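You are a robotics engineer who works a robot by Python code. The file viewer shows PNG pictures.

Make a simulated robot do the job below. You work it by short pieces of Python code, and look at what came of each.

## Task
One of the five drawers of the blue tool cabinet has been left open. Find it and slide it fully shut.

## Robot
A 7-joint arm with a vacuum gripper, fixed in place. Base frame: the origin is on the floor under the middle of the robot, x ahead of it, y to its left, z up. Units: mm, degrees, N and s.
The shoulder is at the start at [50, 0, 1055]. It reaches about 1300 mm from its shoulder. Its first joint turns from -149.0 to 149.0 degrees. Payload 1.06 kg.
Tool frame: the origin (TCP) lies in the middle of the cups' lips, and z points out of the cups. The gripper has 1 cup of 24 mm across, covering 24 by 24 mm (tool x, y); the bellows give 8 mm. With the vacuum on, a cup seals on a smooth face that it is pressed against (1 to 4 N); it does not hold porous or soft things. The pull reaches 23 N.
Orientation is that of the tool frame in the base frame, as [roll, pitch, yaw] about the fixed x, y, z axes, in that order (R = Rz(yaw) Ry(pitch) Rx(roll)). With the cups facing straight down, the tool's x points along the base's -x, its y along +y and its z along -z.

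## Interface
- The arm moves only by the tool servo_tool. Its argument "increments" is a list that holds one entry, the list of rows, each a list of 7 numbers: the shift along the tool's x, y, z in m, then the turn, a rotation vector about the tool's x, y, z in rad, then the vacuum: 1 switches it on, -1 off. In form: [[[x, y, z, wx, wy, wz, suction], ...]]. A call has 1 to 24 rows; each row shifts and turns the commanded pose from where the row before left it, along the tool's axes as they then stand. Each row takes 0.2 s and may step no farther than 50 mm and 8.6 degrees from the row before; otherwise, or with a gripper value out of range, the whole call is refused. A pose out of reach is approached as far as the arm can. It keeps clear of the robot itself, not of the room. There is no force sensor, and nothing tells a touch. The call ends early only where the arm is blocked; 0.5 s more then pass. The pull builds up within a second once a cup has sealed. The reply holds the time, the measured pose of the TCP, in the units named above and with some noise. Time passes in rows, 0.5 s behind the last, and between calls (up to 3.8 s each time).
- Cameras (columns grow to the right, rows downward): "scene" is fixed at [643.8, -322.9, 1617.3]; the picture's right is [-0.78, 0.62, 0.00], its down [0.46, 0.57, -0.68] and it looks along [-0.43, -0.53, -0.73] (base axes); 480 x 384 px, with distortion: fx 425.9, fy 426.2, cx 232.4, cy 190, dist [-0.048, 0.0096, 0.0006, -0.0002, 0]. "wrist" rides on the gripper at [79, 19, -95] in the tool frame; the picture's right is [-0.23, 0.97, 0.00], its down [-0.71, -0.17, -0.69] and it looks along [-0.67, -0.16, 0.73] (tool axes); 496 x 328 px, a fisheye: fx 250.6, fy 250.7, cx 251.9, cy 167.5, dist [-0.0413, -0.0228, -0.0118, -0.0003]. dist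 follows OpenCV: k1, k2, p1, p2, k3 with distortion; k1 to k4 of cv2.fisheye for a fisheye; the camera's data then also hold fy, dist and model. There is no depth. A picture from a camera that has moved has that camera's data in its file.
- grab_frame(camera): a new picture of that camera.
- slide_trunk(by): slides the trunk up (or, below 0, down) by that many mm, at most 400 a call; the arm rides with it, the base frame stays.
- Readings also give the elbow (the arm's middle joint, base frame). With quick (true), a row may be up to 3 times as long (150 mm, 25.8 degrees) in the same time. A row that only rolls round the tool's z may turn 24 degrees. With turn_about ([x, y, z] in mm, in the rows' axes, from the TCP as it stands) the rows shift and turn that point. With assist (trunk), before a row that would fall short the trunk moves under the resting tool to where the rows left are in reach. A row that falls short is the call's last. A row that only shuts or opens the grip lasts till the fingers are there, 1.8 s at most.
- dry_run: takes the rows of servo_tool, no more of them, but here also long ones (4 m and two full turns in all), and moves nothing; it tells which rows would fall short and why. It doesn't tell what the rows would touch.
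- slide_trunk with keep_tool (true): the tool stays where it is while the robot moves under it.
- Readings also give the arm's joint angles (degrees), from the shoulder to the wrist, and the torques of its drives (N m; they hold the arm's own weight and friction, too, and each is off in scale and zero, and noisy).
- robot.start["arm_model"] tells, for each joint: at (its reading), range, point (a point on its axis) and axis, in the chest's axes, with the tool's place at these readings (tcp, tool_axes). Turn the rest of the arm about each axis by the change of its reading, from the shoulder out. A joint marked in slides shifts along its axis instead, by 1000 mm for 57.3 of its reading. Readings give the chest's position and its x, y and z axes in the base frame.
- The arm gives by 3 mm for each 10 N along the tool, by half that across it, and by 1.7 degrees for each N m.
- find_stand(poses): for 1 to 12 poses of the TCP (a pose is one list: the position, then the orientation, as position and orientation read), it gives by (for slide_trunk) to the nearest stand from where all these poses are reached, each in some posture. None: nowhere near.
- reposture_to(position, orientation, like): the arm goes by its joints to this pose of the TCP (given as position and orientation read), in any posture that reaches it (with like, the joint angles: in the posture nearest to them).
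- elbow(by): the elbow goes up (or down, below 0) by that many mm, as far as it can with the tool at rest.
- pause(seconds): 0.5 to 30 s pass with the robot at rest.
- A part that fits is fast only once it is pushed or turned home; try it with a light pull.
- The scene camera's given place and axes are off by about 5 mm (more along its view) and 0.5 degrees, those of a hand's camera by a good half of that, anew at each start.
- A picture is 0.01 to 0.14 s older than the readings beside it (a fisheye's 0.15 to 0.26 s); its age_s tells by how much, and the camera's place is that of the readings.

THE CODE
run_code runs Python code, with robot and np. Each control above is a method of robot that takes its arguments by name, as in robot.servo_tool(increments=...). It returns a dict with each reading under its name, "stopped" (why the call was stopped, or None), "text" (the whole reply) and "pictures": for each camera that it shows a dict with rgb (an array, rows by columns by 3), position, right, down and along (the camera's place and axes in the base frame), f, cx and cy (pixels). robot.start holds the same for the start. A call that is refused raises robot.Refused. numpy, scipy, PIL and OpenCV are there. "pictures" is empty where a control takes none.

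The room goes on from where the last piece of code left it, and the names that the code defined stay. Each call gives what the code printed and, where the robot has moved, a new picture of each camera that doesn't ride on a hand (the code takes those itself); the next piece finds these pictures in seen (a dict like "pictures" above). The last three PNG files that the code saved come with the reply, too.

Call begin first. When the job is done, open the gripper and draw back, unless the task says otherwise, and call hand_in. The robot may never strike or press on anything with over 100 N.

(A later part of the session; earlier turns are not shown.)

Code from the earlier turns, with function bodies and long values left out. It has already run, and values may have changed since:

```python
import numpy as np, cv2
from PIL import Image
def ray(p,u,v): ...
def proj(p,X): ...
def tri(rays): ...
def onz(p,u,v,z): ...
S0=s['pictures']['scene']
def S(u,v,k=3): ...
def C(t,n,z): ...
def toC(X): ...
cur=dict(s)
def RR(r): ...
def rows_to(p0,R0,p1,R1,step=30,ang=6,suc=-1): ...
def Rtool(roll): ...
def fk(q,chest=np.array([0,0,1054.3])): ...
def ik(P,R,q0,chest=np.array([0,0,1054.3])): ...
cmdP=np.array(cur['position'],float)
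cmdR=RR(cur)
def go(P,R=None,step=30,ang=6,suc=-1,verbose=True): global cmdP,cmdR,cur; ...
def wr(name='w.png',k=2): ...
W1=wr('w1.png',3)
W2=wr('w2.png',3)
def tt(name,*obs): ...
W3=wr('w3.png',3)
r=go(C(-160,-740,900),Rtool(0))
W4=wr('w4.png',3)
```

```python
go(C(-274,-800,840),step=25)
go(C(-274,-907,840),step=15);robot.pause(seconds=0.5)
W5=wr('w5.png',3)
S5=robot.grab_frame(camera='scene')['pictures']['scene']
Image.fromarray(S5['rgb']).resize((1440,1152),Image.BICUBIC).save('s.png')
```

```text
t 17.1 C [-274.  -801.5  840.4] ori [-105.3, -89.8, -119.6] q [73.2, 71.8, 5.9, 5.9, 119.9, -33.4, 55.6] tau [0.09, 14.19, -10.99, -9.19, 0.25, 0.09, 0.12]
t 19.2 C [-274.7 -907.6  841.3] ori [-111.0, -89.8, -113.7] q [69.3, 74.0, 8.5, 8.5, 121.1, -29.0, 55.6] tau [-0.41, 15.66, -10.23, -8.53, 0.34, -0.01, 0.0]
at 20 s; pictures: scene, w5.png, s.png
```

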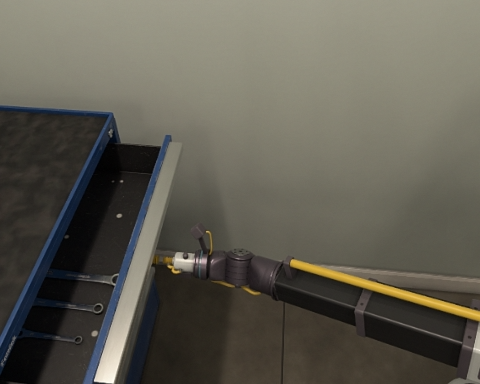

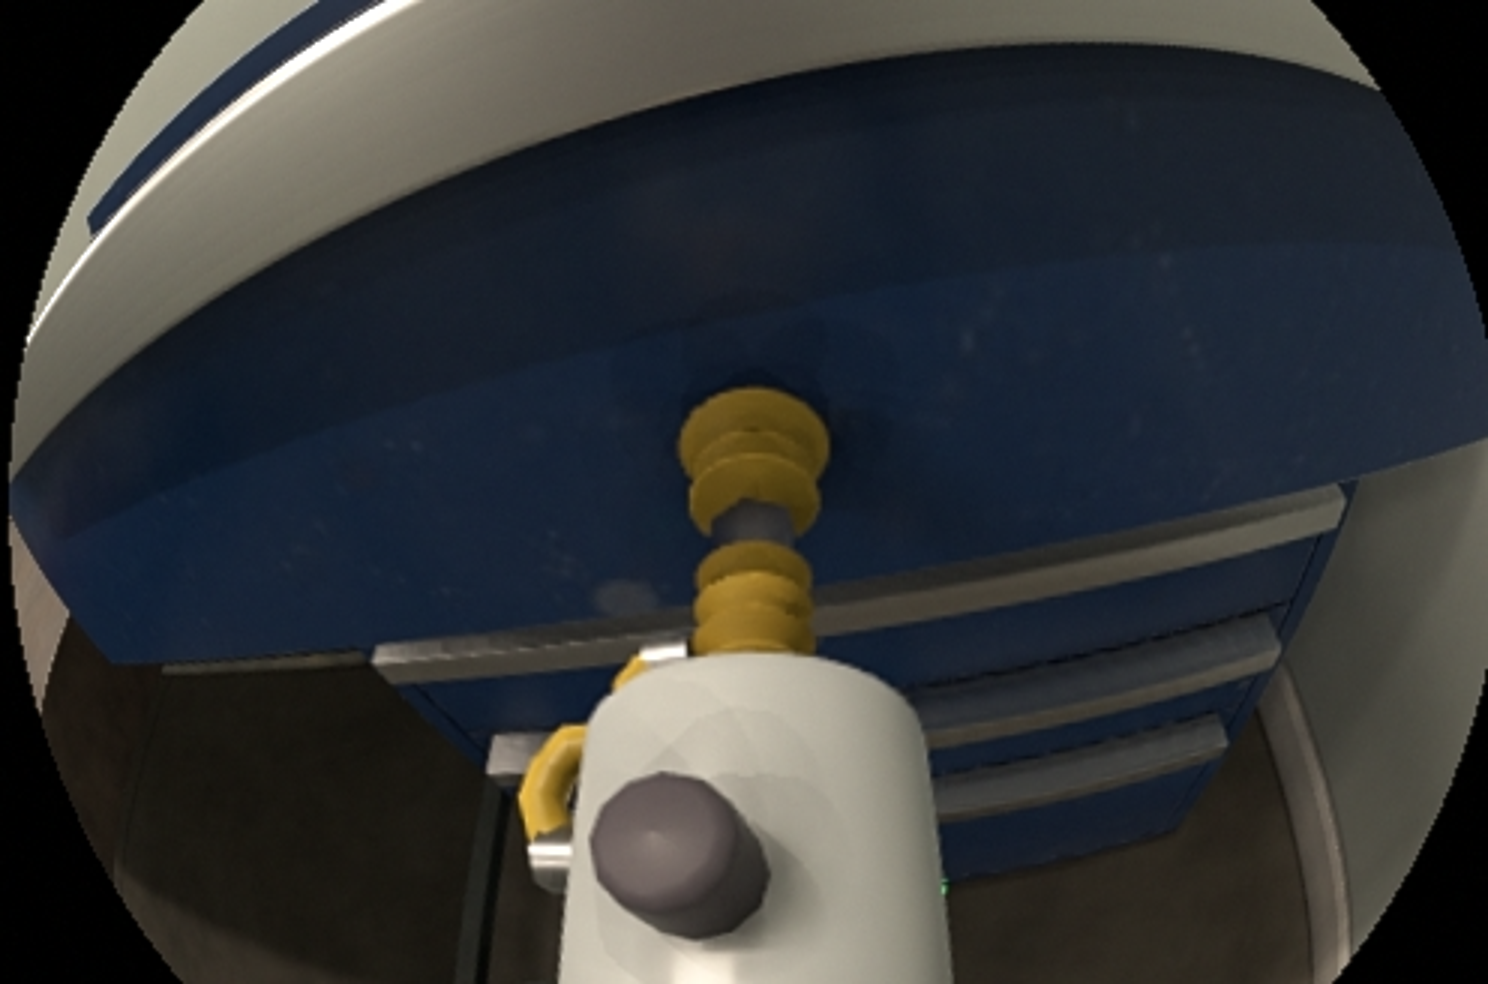

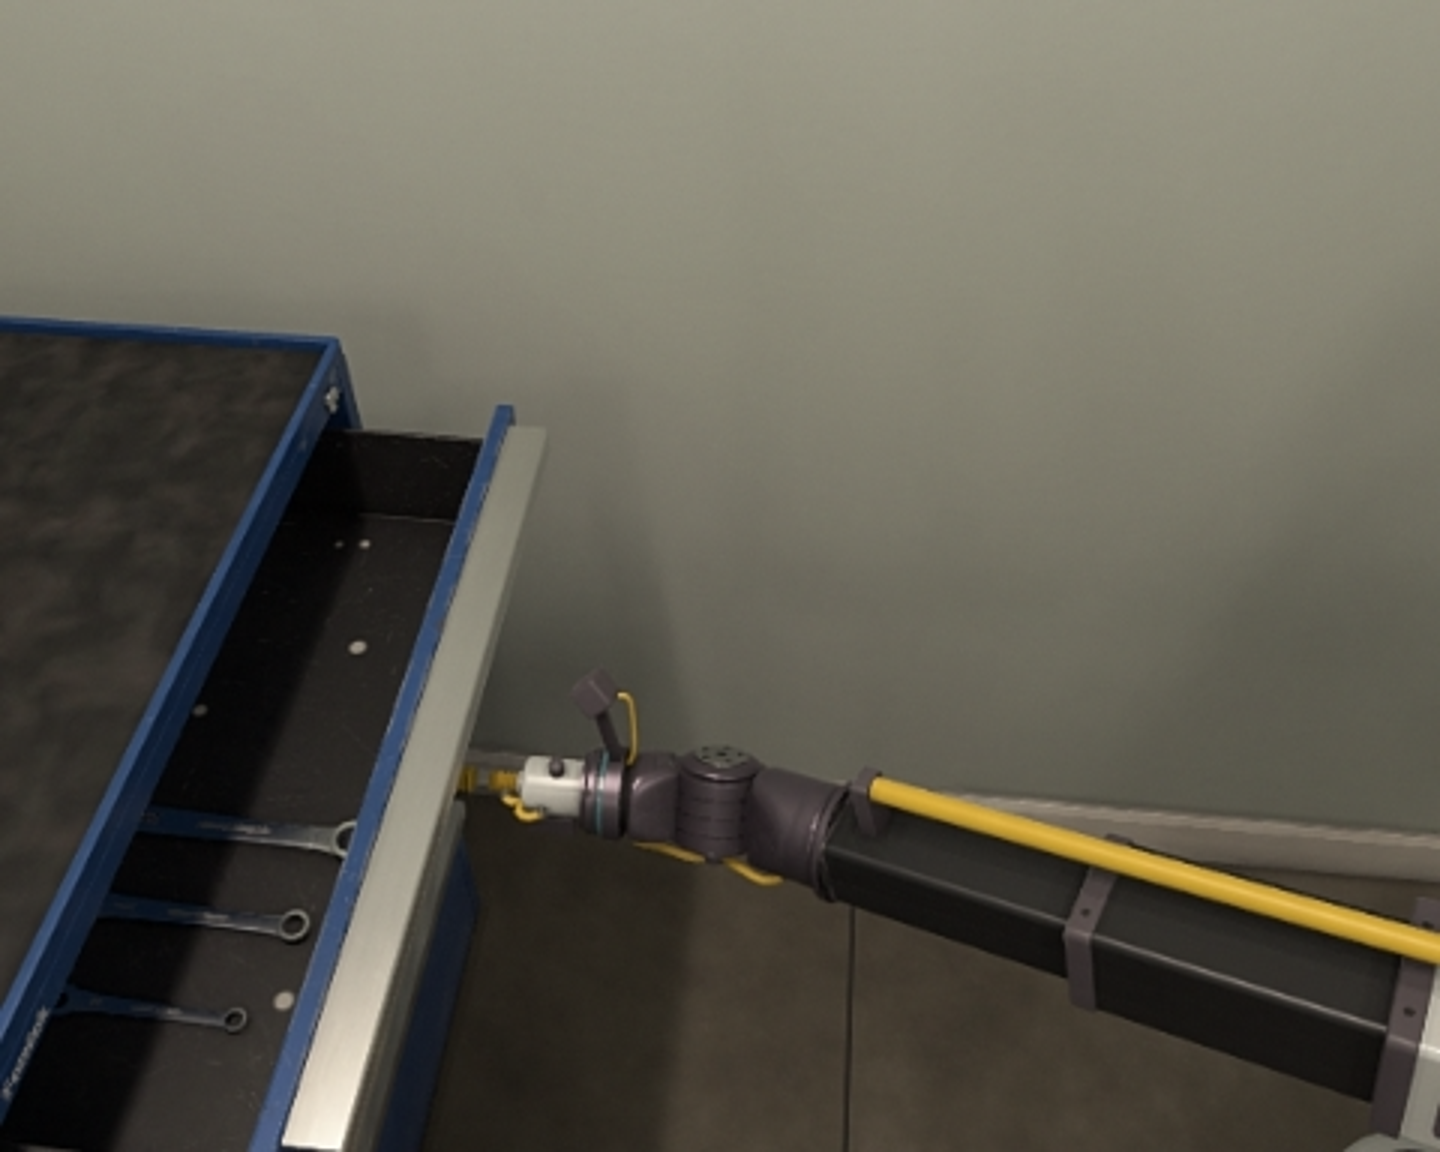

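```python
def handle_n(p):
    # inner (cabinet-side) edge of the bright handle, on the plane z=924
    g=p['rgb'][:,:,0].astype(np.float32)
    ns=np.arange(-1120,-870,0.5);ts=np.arange(-500,-150,10.)
    P=np.array([[C(t,n,924) for n in ns] for t in ts]).reshape(-1,3)
    uv=proj(p,P).astype(np.float32).reshape(len(ts),len(ns),2)
    prof=cv2.remap(g,uv[...,0],uv[...,1],cv2.INTER_LINEAR).mean(0)
    d=np.convolve(np.gradient(prof),np.ones(5)/5,'same')
    i=d.argmax();j=i+20+d[i+20:i+100].argmin()
    return ns[i],ns[j]
def sc():return robot.grab_frame(camera='scene')['pictures']['scene']
print(handle_n(S0),handle_n(S5))
for n in (-917,-923,-929,-935,-941,-950,-965):
    r=go(C(-274,n,840),step=3)
    print('   cmd',n,'handle',handle_n(sc()))
    if r['stopped'] or toC(r['position'])[1]-n>8:break
W6=wr('w6.png',2)
```

```text
(np.float64(-928.5), np.float64(-895.0)) (np.float64(-928.5), np.float64(-895.0))
t 21.0 C [-273.8 -917.7  841.7] ori [-119.2, -89.8, -105.7] q [69.0, 74.2, 8.7, 8.7, 121.2, -28.6, 55.6] tau [-0.28, 15.84, -9.71, -7.53, 0.35, -0.14, -0.01]
   cmd -917 handle (np.float64(-928.5), np.float64(-895.0))
t 22.0 C [-275.6 -922.8  841.1] ori [-105.2, -89.9, -119.9] q [68.9, 74.3, 8.9, 8.9, 121.3, -28.4, 55.5] tau [-1.89, 15.72, -7.79, -4.37, 0.26, 0.03, 0.0]
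   cmd -923 handle (np.float64(-928.5), np.float64(-895.0))
t 22.7 C [-275.  -927.6  840.5] ori [-112.1, -89.8, -112.9] q [68.7, 74.4, 9.0, 9.0, 121.2, -28.3, 55.6] tau [-1.15, 17.85, -5.03, -0.85, 0.54, 0.33, -0.04]
   cmd -929 handle (np.float64(-929.0), np.float64(-895.5))
t 23.6 C [-274.  -934.4  840.4] ori [-116.0, -89.7, -108.8] q [68.5, 74.5, 9.2, 9.2, 121.3, -28.0, 55.6] tau [-2.12, 17.39, -6.15, -2.04, 0.16, -0.16, 0.13]
   cmd -935 handle (np.float64(-937.0), np.float64(-903.5))
t 24.5 C [-274.7 -938.5  841.2] ori [-116.7, -89.8, -108.2] q [68.4, 74.6, 9.3, 9.3, 121.3, -27.8, 55.6] tau [-3.17, 17.77, -5.79, -1.6, 0.23, -0.19, 0.1]
   cmd -941 handle (np.float64(-941.5), np.float64(-908.0))
t 25.7 C [-273.  -948.5  841.6] ori [-111.8, -89.8, -112.9] q [68.1, 74.7, 9.5, 9.5, 121.3, -27.6, 55.7] tau [-3.2, 17.97, -5.76, -1.73, 0.21, -0.23, 0.09]
   cmd -950 handle (np.float64(-951.0), np.float64(-917.5))
t 27.0 C [-274.8 -963.1  839.9] ori [-105.4, -89.8, -119.3] q [67.7, 75.0, 9.9, 9.9, 121.4, -27.1, 55.7] tau [-4.27, 18.33, -5.96, -1.8, 0.24, -0.35, 0.05]
   cmd -965 handle (np.float64(-966.5), np.float64(-932.5))
at 27 s; pictures: scene, w6.png
```

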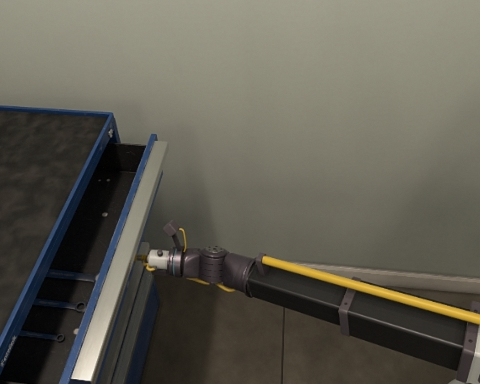

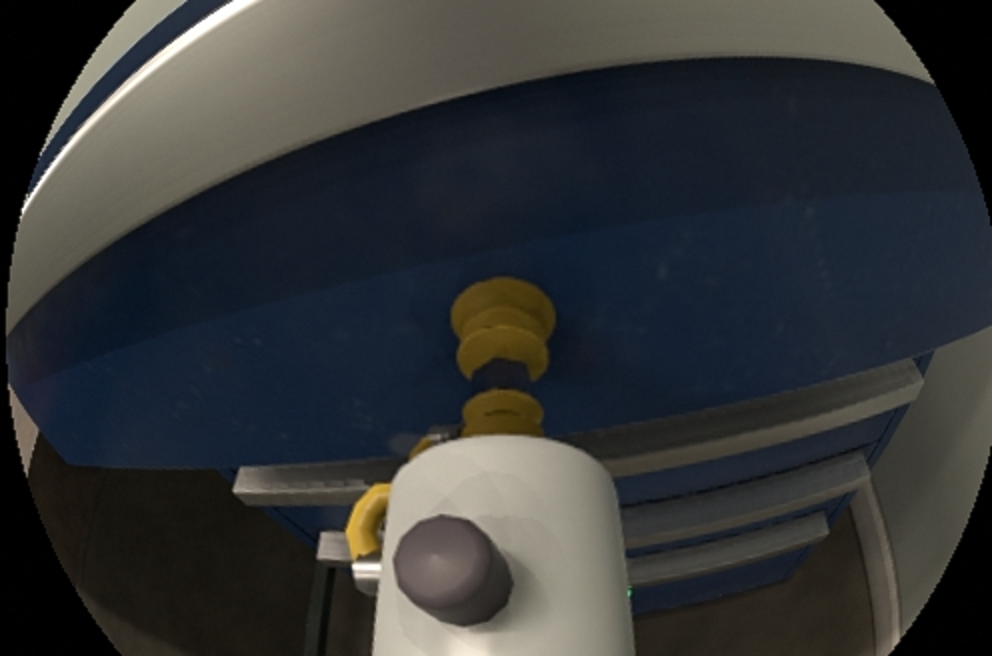

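```python
for n in (-995,-1025,-1045,-1055):
    r=go(C(-274,n,840),step=5)
    print('   cmd',n,'handle',handle_n(sc()))
    if r['stopped'] or toC(r['position'])[1]-n>7:break
W7=wr('w6.png',2)
S7=sc();Image.fromarray(S7['rgb'][80:,:260]).resize((1040,1216),Image.BICUBIC).save('s.png')
```

```text
t 28.6 C [-273.9 -993.4  841.7] ori [-100.8, -89.8, -124.0] q [66.9, 75.5, 10.7, 10.7, 121.8, -26.2, 55.6] tau [-3.46, 19.69, -5.85, -2.68, 0.25, -0.26, 0.03]
   cmd -995 handle (np.float64(-997.0), np.float64(-963.5))
t 30.4 C [ -276.  -1024.2   840.6] ori [-98.3, -89.8, -126.4] q [66.1, 75.9, 11.5, 11.5, 121.9, -25.4, 55.6] tau [-4.33, 20.05, -5.74, -1.92, 0.13, -0.37, 0.1]
   cmd -1025 handle (np.float64(-1044.5), np.float64(-995.0))
t 31.8 C [ -274.2 -1043.8   839.6] ori [-117.3, -89.8, -107.4] q [65.6, 76.2, 12.0, 12.0, 121.8, -24.8, 55.8] tau [-3.09, 19.7, -5.4, -1.4, 0.14, -0.32, 0.08]
   cmd -1045 handle (np.float64(-1065.5), np.float64(-1016.0))
t 32.8 C [ -274.7 -1054.3   840. ] ori [-119.2, -89.8, -105.4] q [65.4, 76.3, 12.2, 12.2, 121.9, -24.5, 55.7] tau [-3.74, 19.85, -4.99, -0.82, 0.13, -0.14, 0.09]
   cmd -1055 handle (np.float64(-1055.5), np.float64(-1011.0))
at 33 s; pictures: scene, w6.png, s.png
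```

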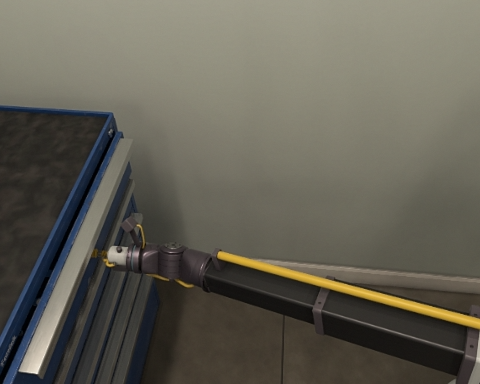

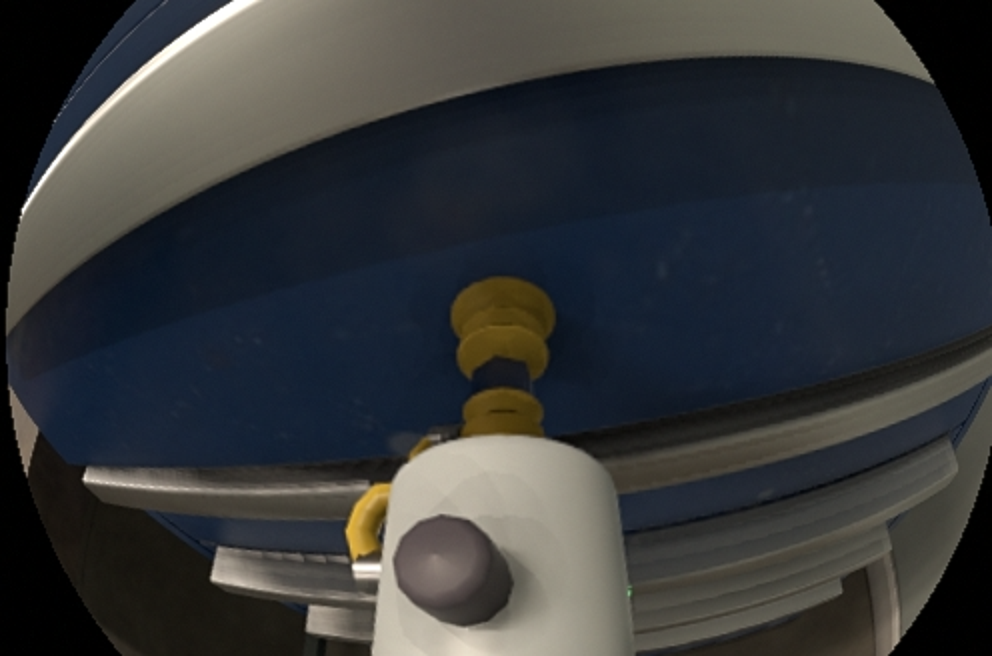

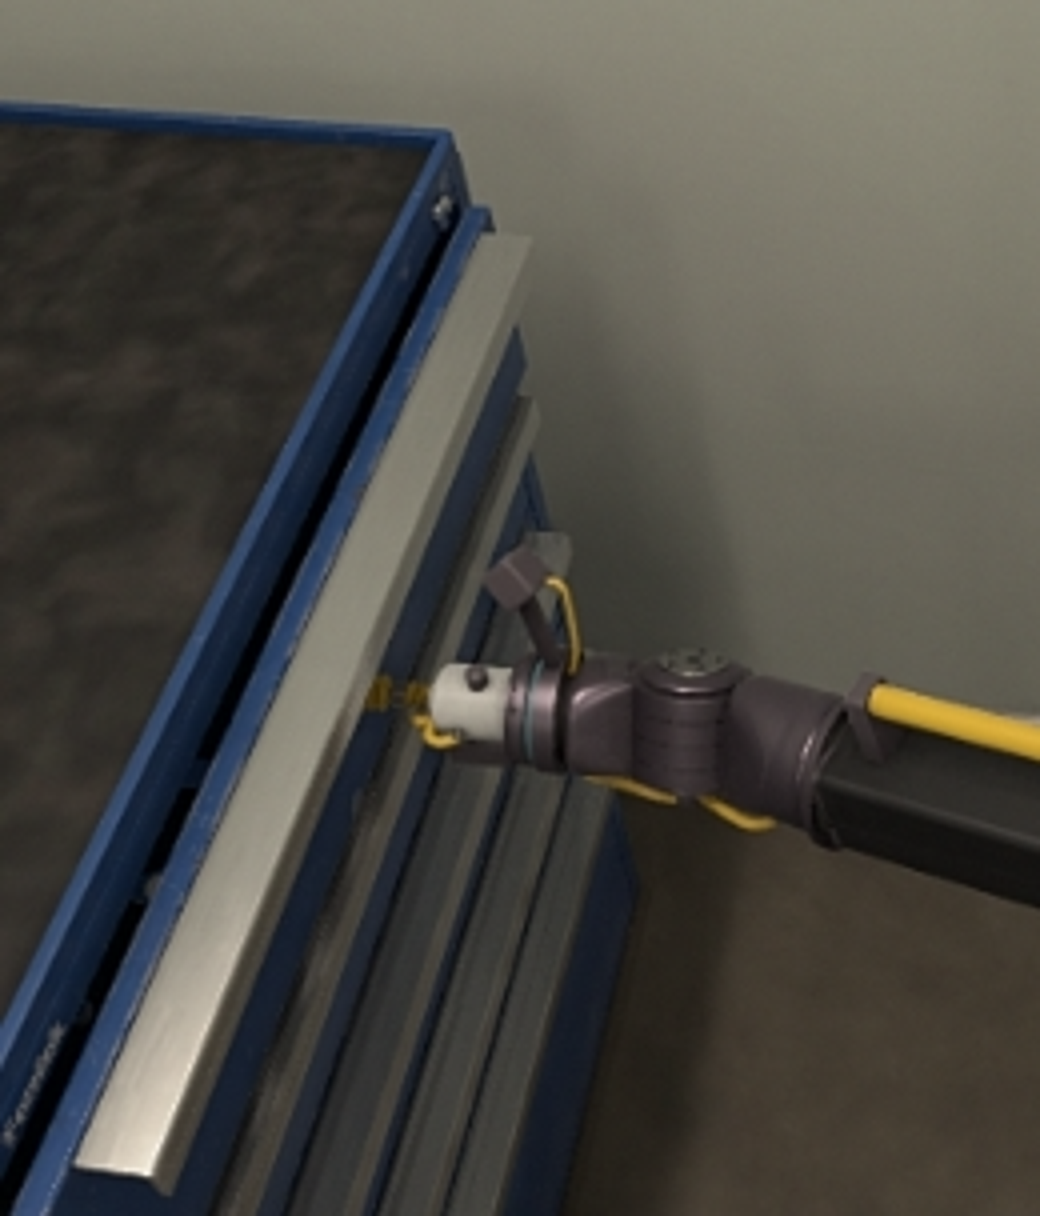

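```python
def handle_in(p,n0,n1):
    g=p['rgb'][:,:,0].astype(np.float32)
    ns=np.arange(n0,n1,0.25);ts=np.arange(-500,-150,5.)
    P=np.array([[C(t,n,924) for n in ns] for t in ts]).reshape(-1,3)
    uv=proj(p,P).astype(np.float32).reshape(len(ts),len(ns),2)
    prof=cv2.remap(g,uv[...,0],uv[...,1],cv2.INTER_LINEAR).mean(0)
    d=np.convolve(np.gradient(prof),np.ones(9)/9,'same')
    return float(ns[d.argmax()])
for n in range(-1061,-1095,-3):
    r=go(C(-274,n,840),step=2)
    print('   cmd',n,'handle',handle_in(sc(),n-8,n+20))
    if r['stopped'] or r['joint torques'][3]>14 or toC(r['position'])[1]-n>7:break
W8=wr('w6.png',2)
S8=sc();Image.fromarray(S8['rgb'][80:,:260]).resize((1040,1216),Image.BICUBIC).save('s.png')
```

```text
t 34.0 C [ -275.4 -1061.5   840.9] ori [-120.2, -89.9, -104.5] q [65.3, 76.5, 12.4, 12.4, 121.9, -24.3, 55.8] tau [-1.85, 19.55, -7.62, -4.77, 0.19, -0.06, 0.0]
   cmd -1061 handle -1068.0
t 35.1 C [ -273.8 -1065.7   840.1] ori [-113.8, -89.9, -111.1] q [65.1, 76.5, 12.5, 12.5, 122.0, -24.2, 55.7] tau [-0.27, 19.41, -9.12, -7.28, 0.25, 0.0, 0.05]
   cmd -1064 handle -1046.25
t 36.0 C [ -273.7 -1069.5   840.6] ori [-118.6, -89.8, -106.3] q [65.1, 76.5, 12.6, 12.6, 122.1, -24.1, 55.6] tau [-0.88, 19.51, -8.78, -6.74, 0.34, 0.03, -0.02]
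   cmd -1067 handle -1048.25
t 36.9 C [ -274.5 -1071.4   841. ] ori [-117.1, -89.8, -107.7] q [65.0, 76.6, 12.7, 12.7, 122.1, -24.1, 55.6] tau [-1.14, 19.85, -7.17, -4.48, 0.21, 0.06, 0.05]
   cmd -1070 handle -1077.0
t 37.7 C [ -274.5 -1072.5   841.6] ori [-115.1, -89.7, -109.7] q [65.0, 76.6, 12.7, 12.7, 122.1, -24.0, 55.6] tau [-1.8, 21.56, -6.1, -2.76, 0.48, -0.29, -0.04]
   cmd -1073 handle -1078.75
t 38.3 C [ -274.5 -1074.2   840.2] ori [-108.3, -89.8, -116.5] q [64.9, 76.6, 12.8, 12.8, 122.2, -24.0, 55.5] tau [-2.53, 20.9, -5.05, -1.03, 0.19, -0.06, 0.09]
   cmd -1076 handle -1079.0
t 39.0 C [ -273.4 -1076.7   840. ] ori [-110.8, -89.9, -114.0] q [64.9, 76.7, 12.9, 12.9, 122.2, -23.9, 55.5] tau [-3.23, 21.36, -3.62, 1.27, 0.29, -0.32, 0.03]
   cmd -1079 handle -1079.25
t 39.5 C [ -273.4 -1077.    840. ] ori [-94.9, -89.9, -130.0] q [64.9, 76.6, 12.9, 12.9, 122.3, -23.9, 55.5] tau [-3.19, 23.04, 1.95, 9.39, 0.54, 0.11, -0.04]
   cmd -1082 handle -1079.25
t 40.1 C [ -273.5 -1077.2   840.1] ori [-79.9, -89.8, -145.0] q [64.8, 76.6, 12.9, 12.9, 122.5, -23.8, 55.3] tau [-5.05, 24.98, 7.2, 17.89, 0.62, -0.03, -0.04]
   cmd -1085 handle -1079.25
at 40 s; pictures: scene, w6.png, s.png
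```

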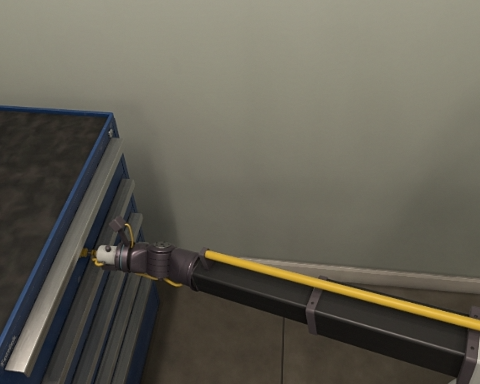

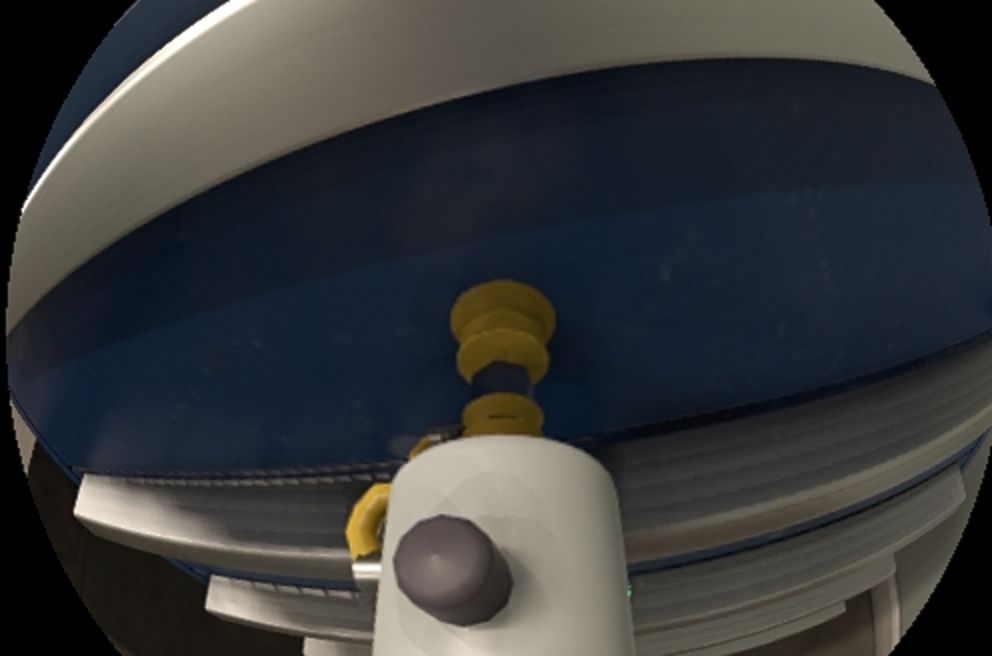

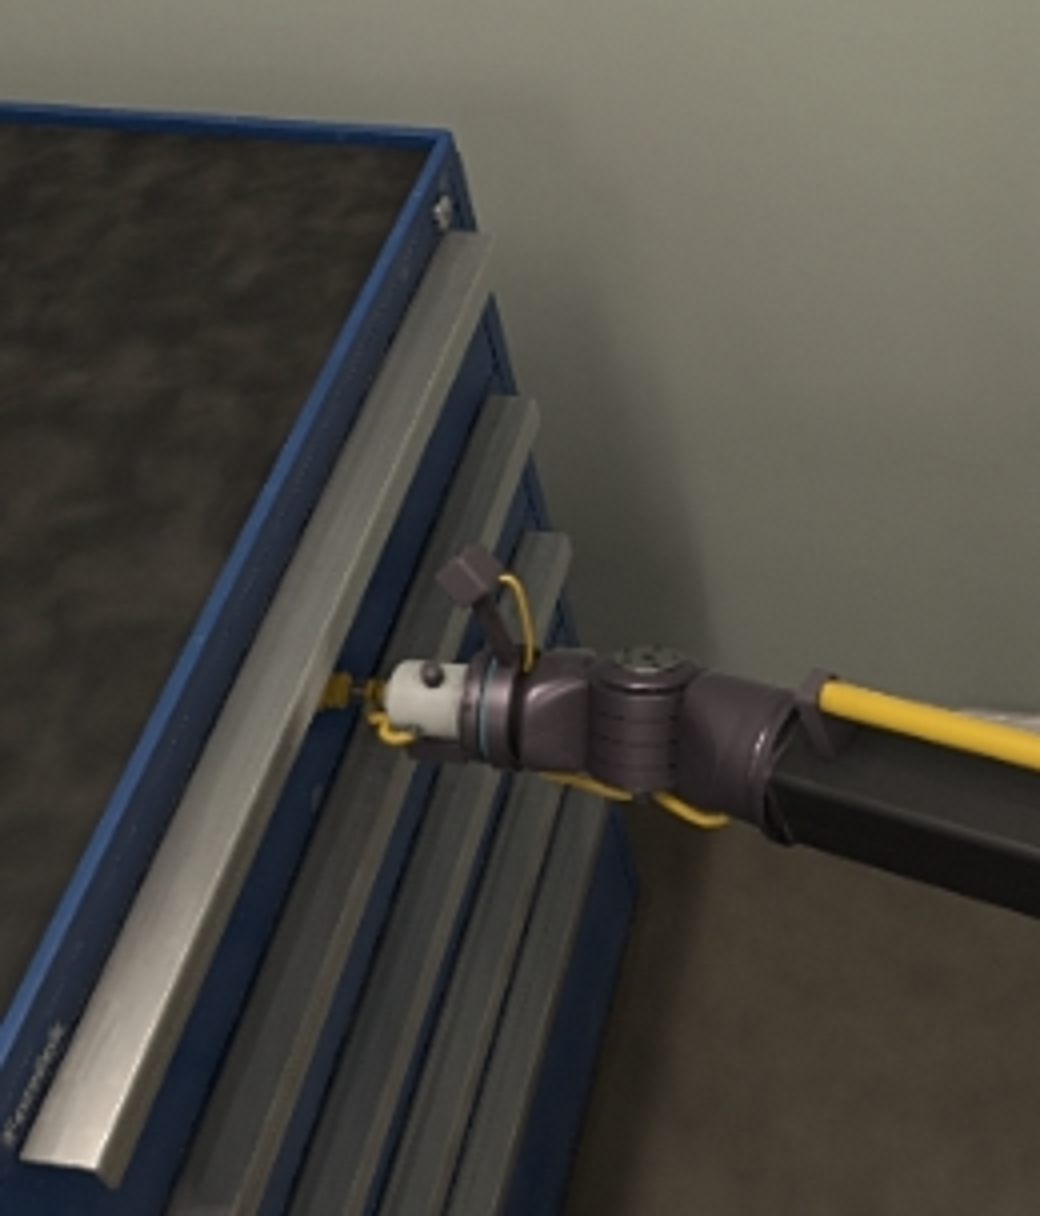

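```python
go(C(-274,-1055,840),step=5)
go(C(-274,-850,840),step=20)
go(C(-280,-760,1000),step=25)
robot.pause(seconds=3)
W9=wr('w9.png',3)
S9=sc();print(handle_in(S9,-1095,-1060))
Image.fromarray(S9['rgb'][80:,:260]).resize((1040,1216),Image.BICUBIC).save('s.png')
go(C(-280,-700,1080),step=25);robot.pause(seconds=0.5)
W10=wr('w10.png',3)
```

```text
t 41.7 C [ -275.1 -1056.1   839.8] ori [-115.4, -89.8, -109.5] q [65.4, 76.4, 12.3, 12.3, 122.0, -24.4, 55.6] tau [-0.08, 19.69, -8.89, -6.69, 0.14, -0.07, 0.11]
t 44.5 C [-273.4 -852.1  840.2] ori [-120.3, -89.8, -104.6] q [71.2, 72.9, 7.1, 7.1, 120.6, -31.1, 55.5] tau [-0.35, 15.22, -11.26, -9.63, 0.25, 0.0, 0.11]
t 46.5 C [-280.2 -762.8 1001.3] ori [-129.9, -89.9, -94.9] q [75.5, 85.0, 4.1, 4.1, 98.1, -31.0, 80.7] tau [-0.25, 13.09, -3.92, -1.49, 0.52, 0.28, -0.02]
-1079.25
t 51.0 C [-281.3 -703.5 1079.4] ori [-135.0, -89.7, -89.8] q [78.5, 92.5, 2.6, 2.6, 86.0, -33.8, 94.9] tau [-0.68, 11.5, 0.56, 3.35, 0.56, 0.63, -0.03]
at 52 s; pictures: scene, w9.png, s.png, w10.png
```

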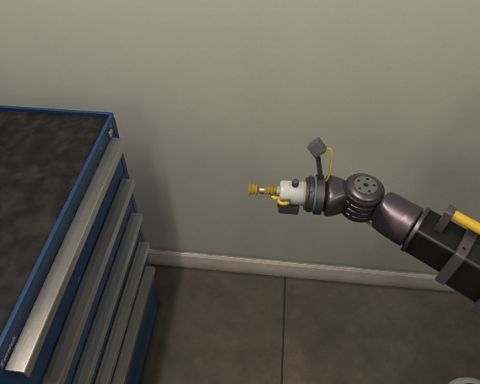

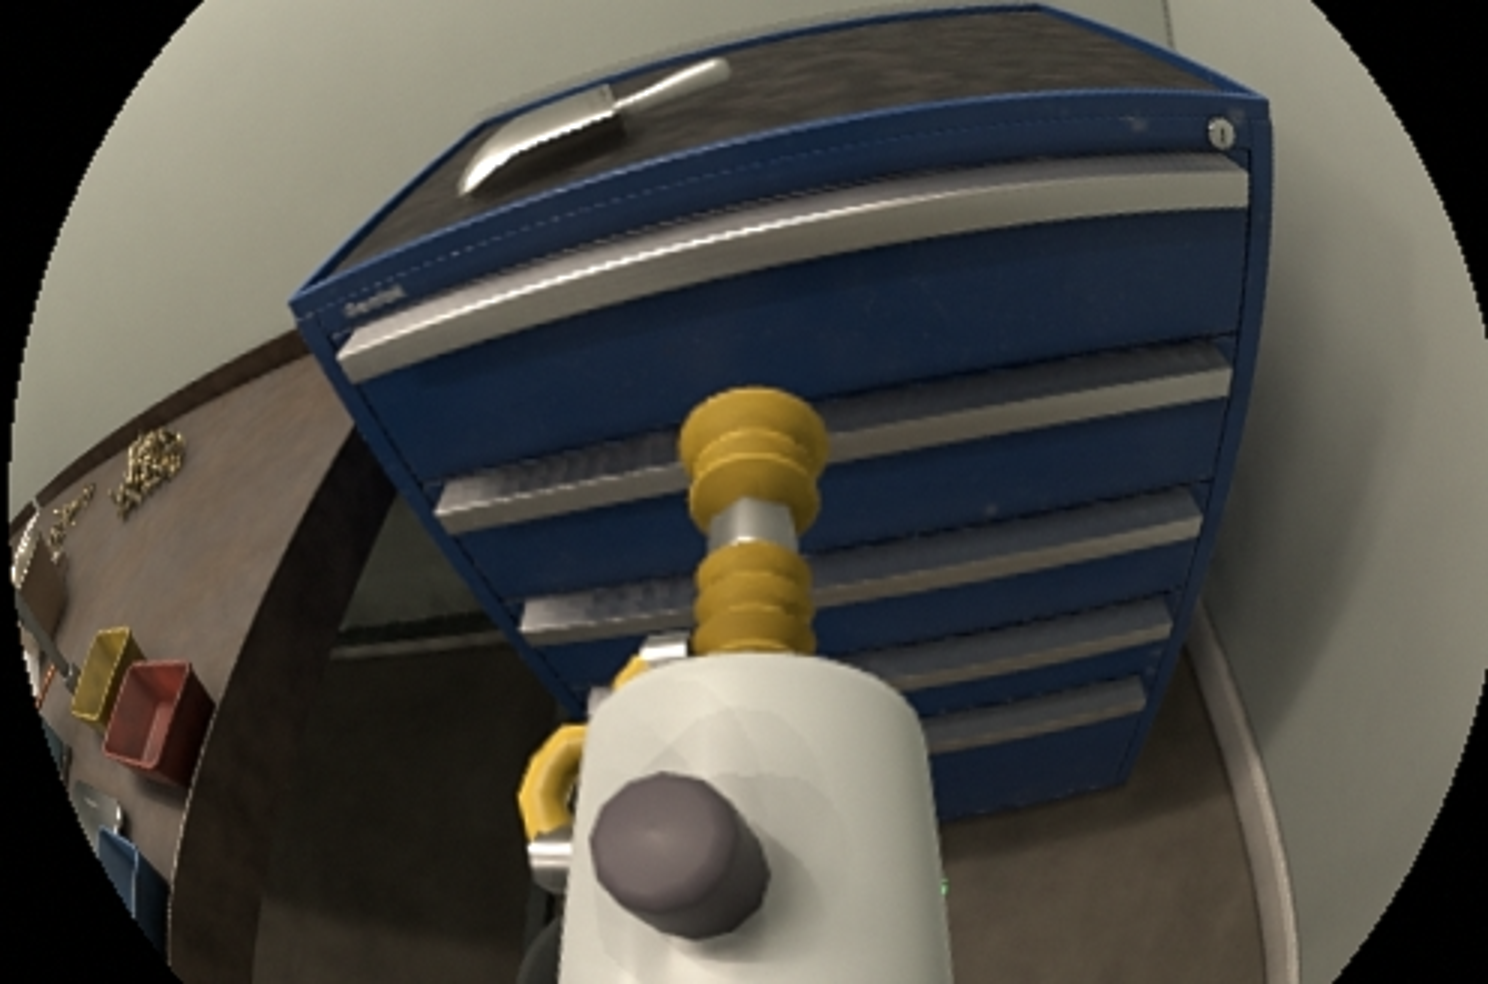

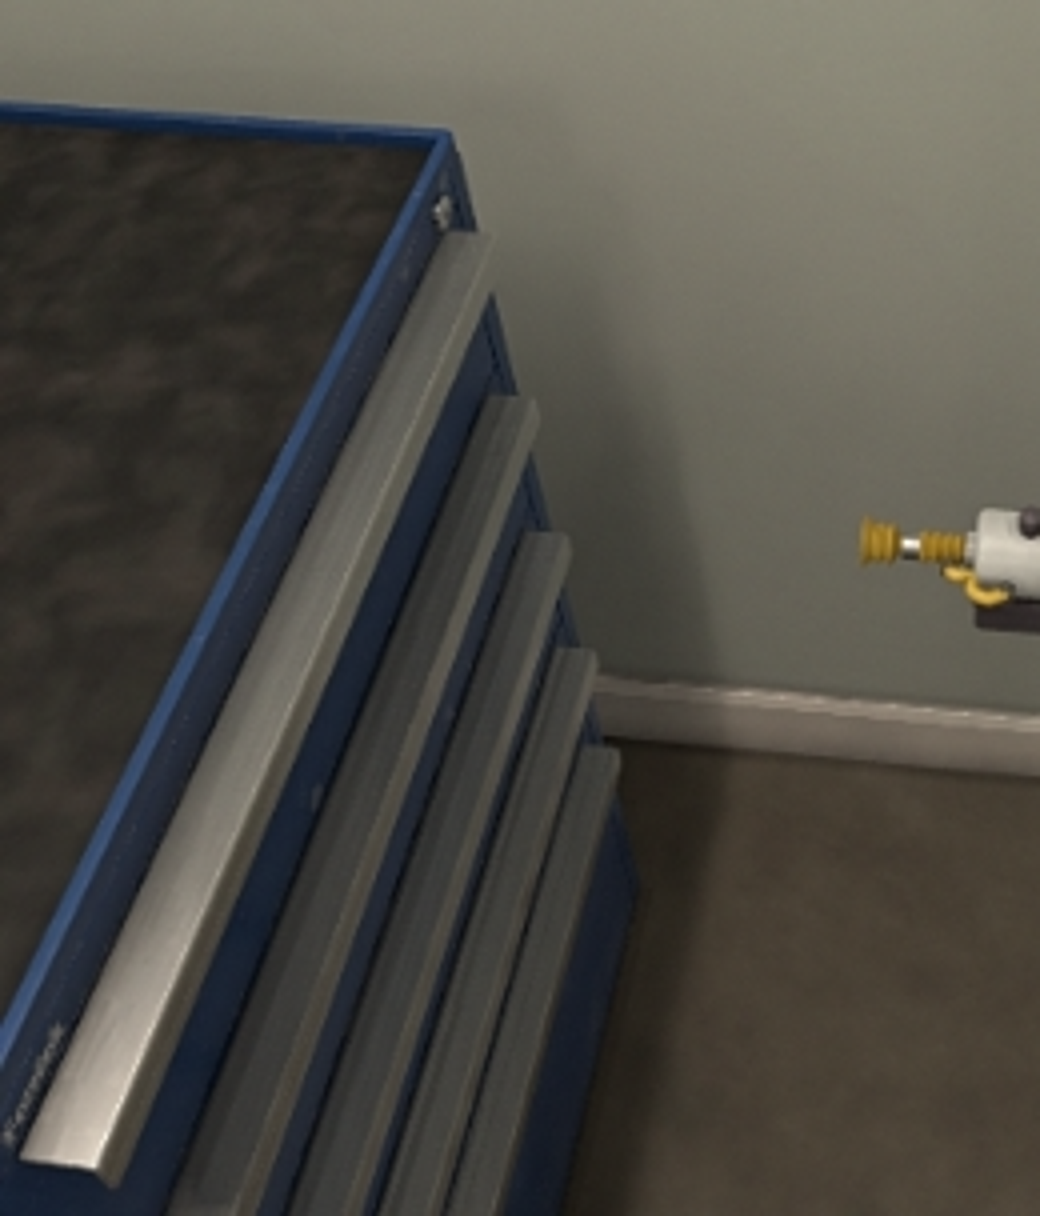

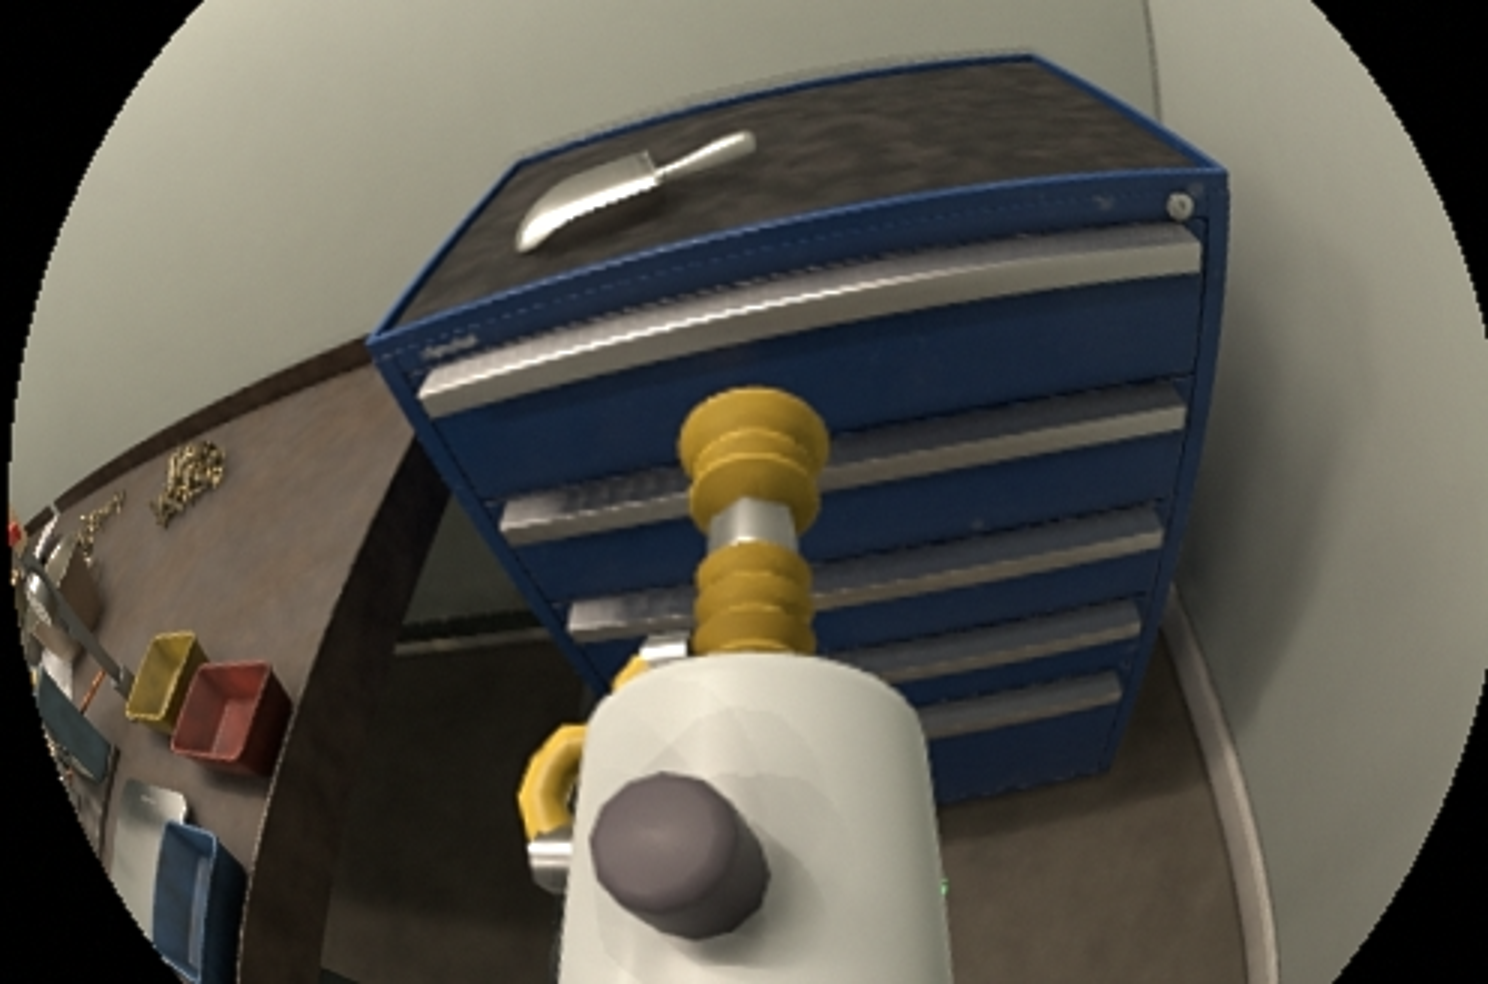

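Request:
hand_in()

```text
Handed in.
```

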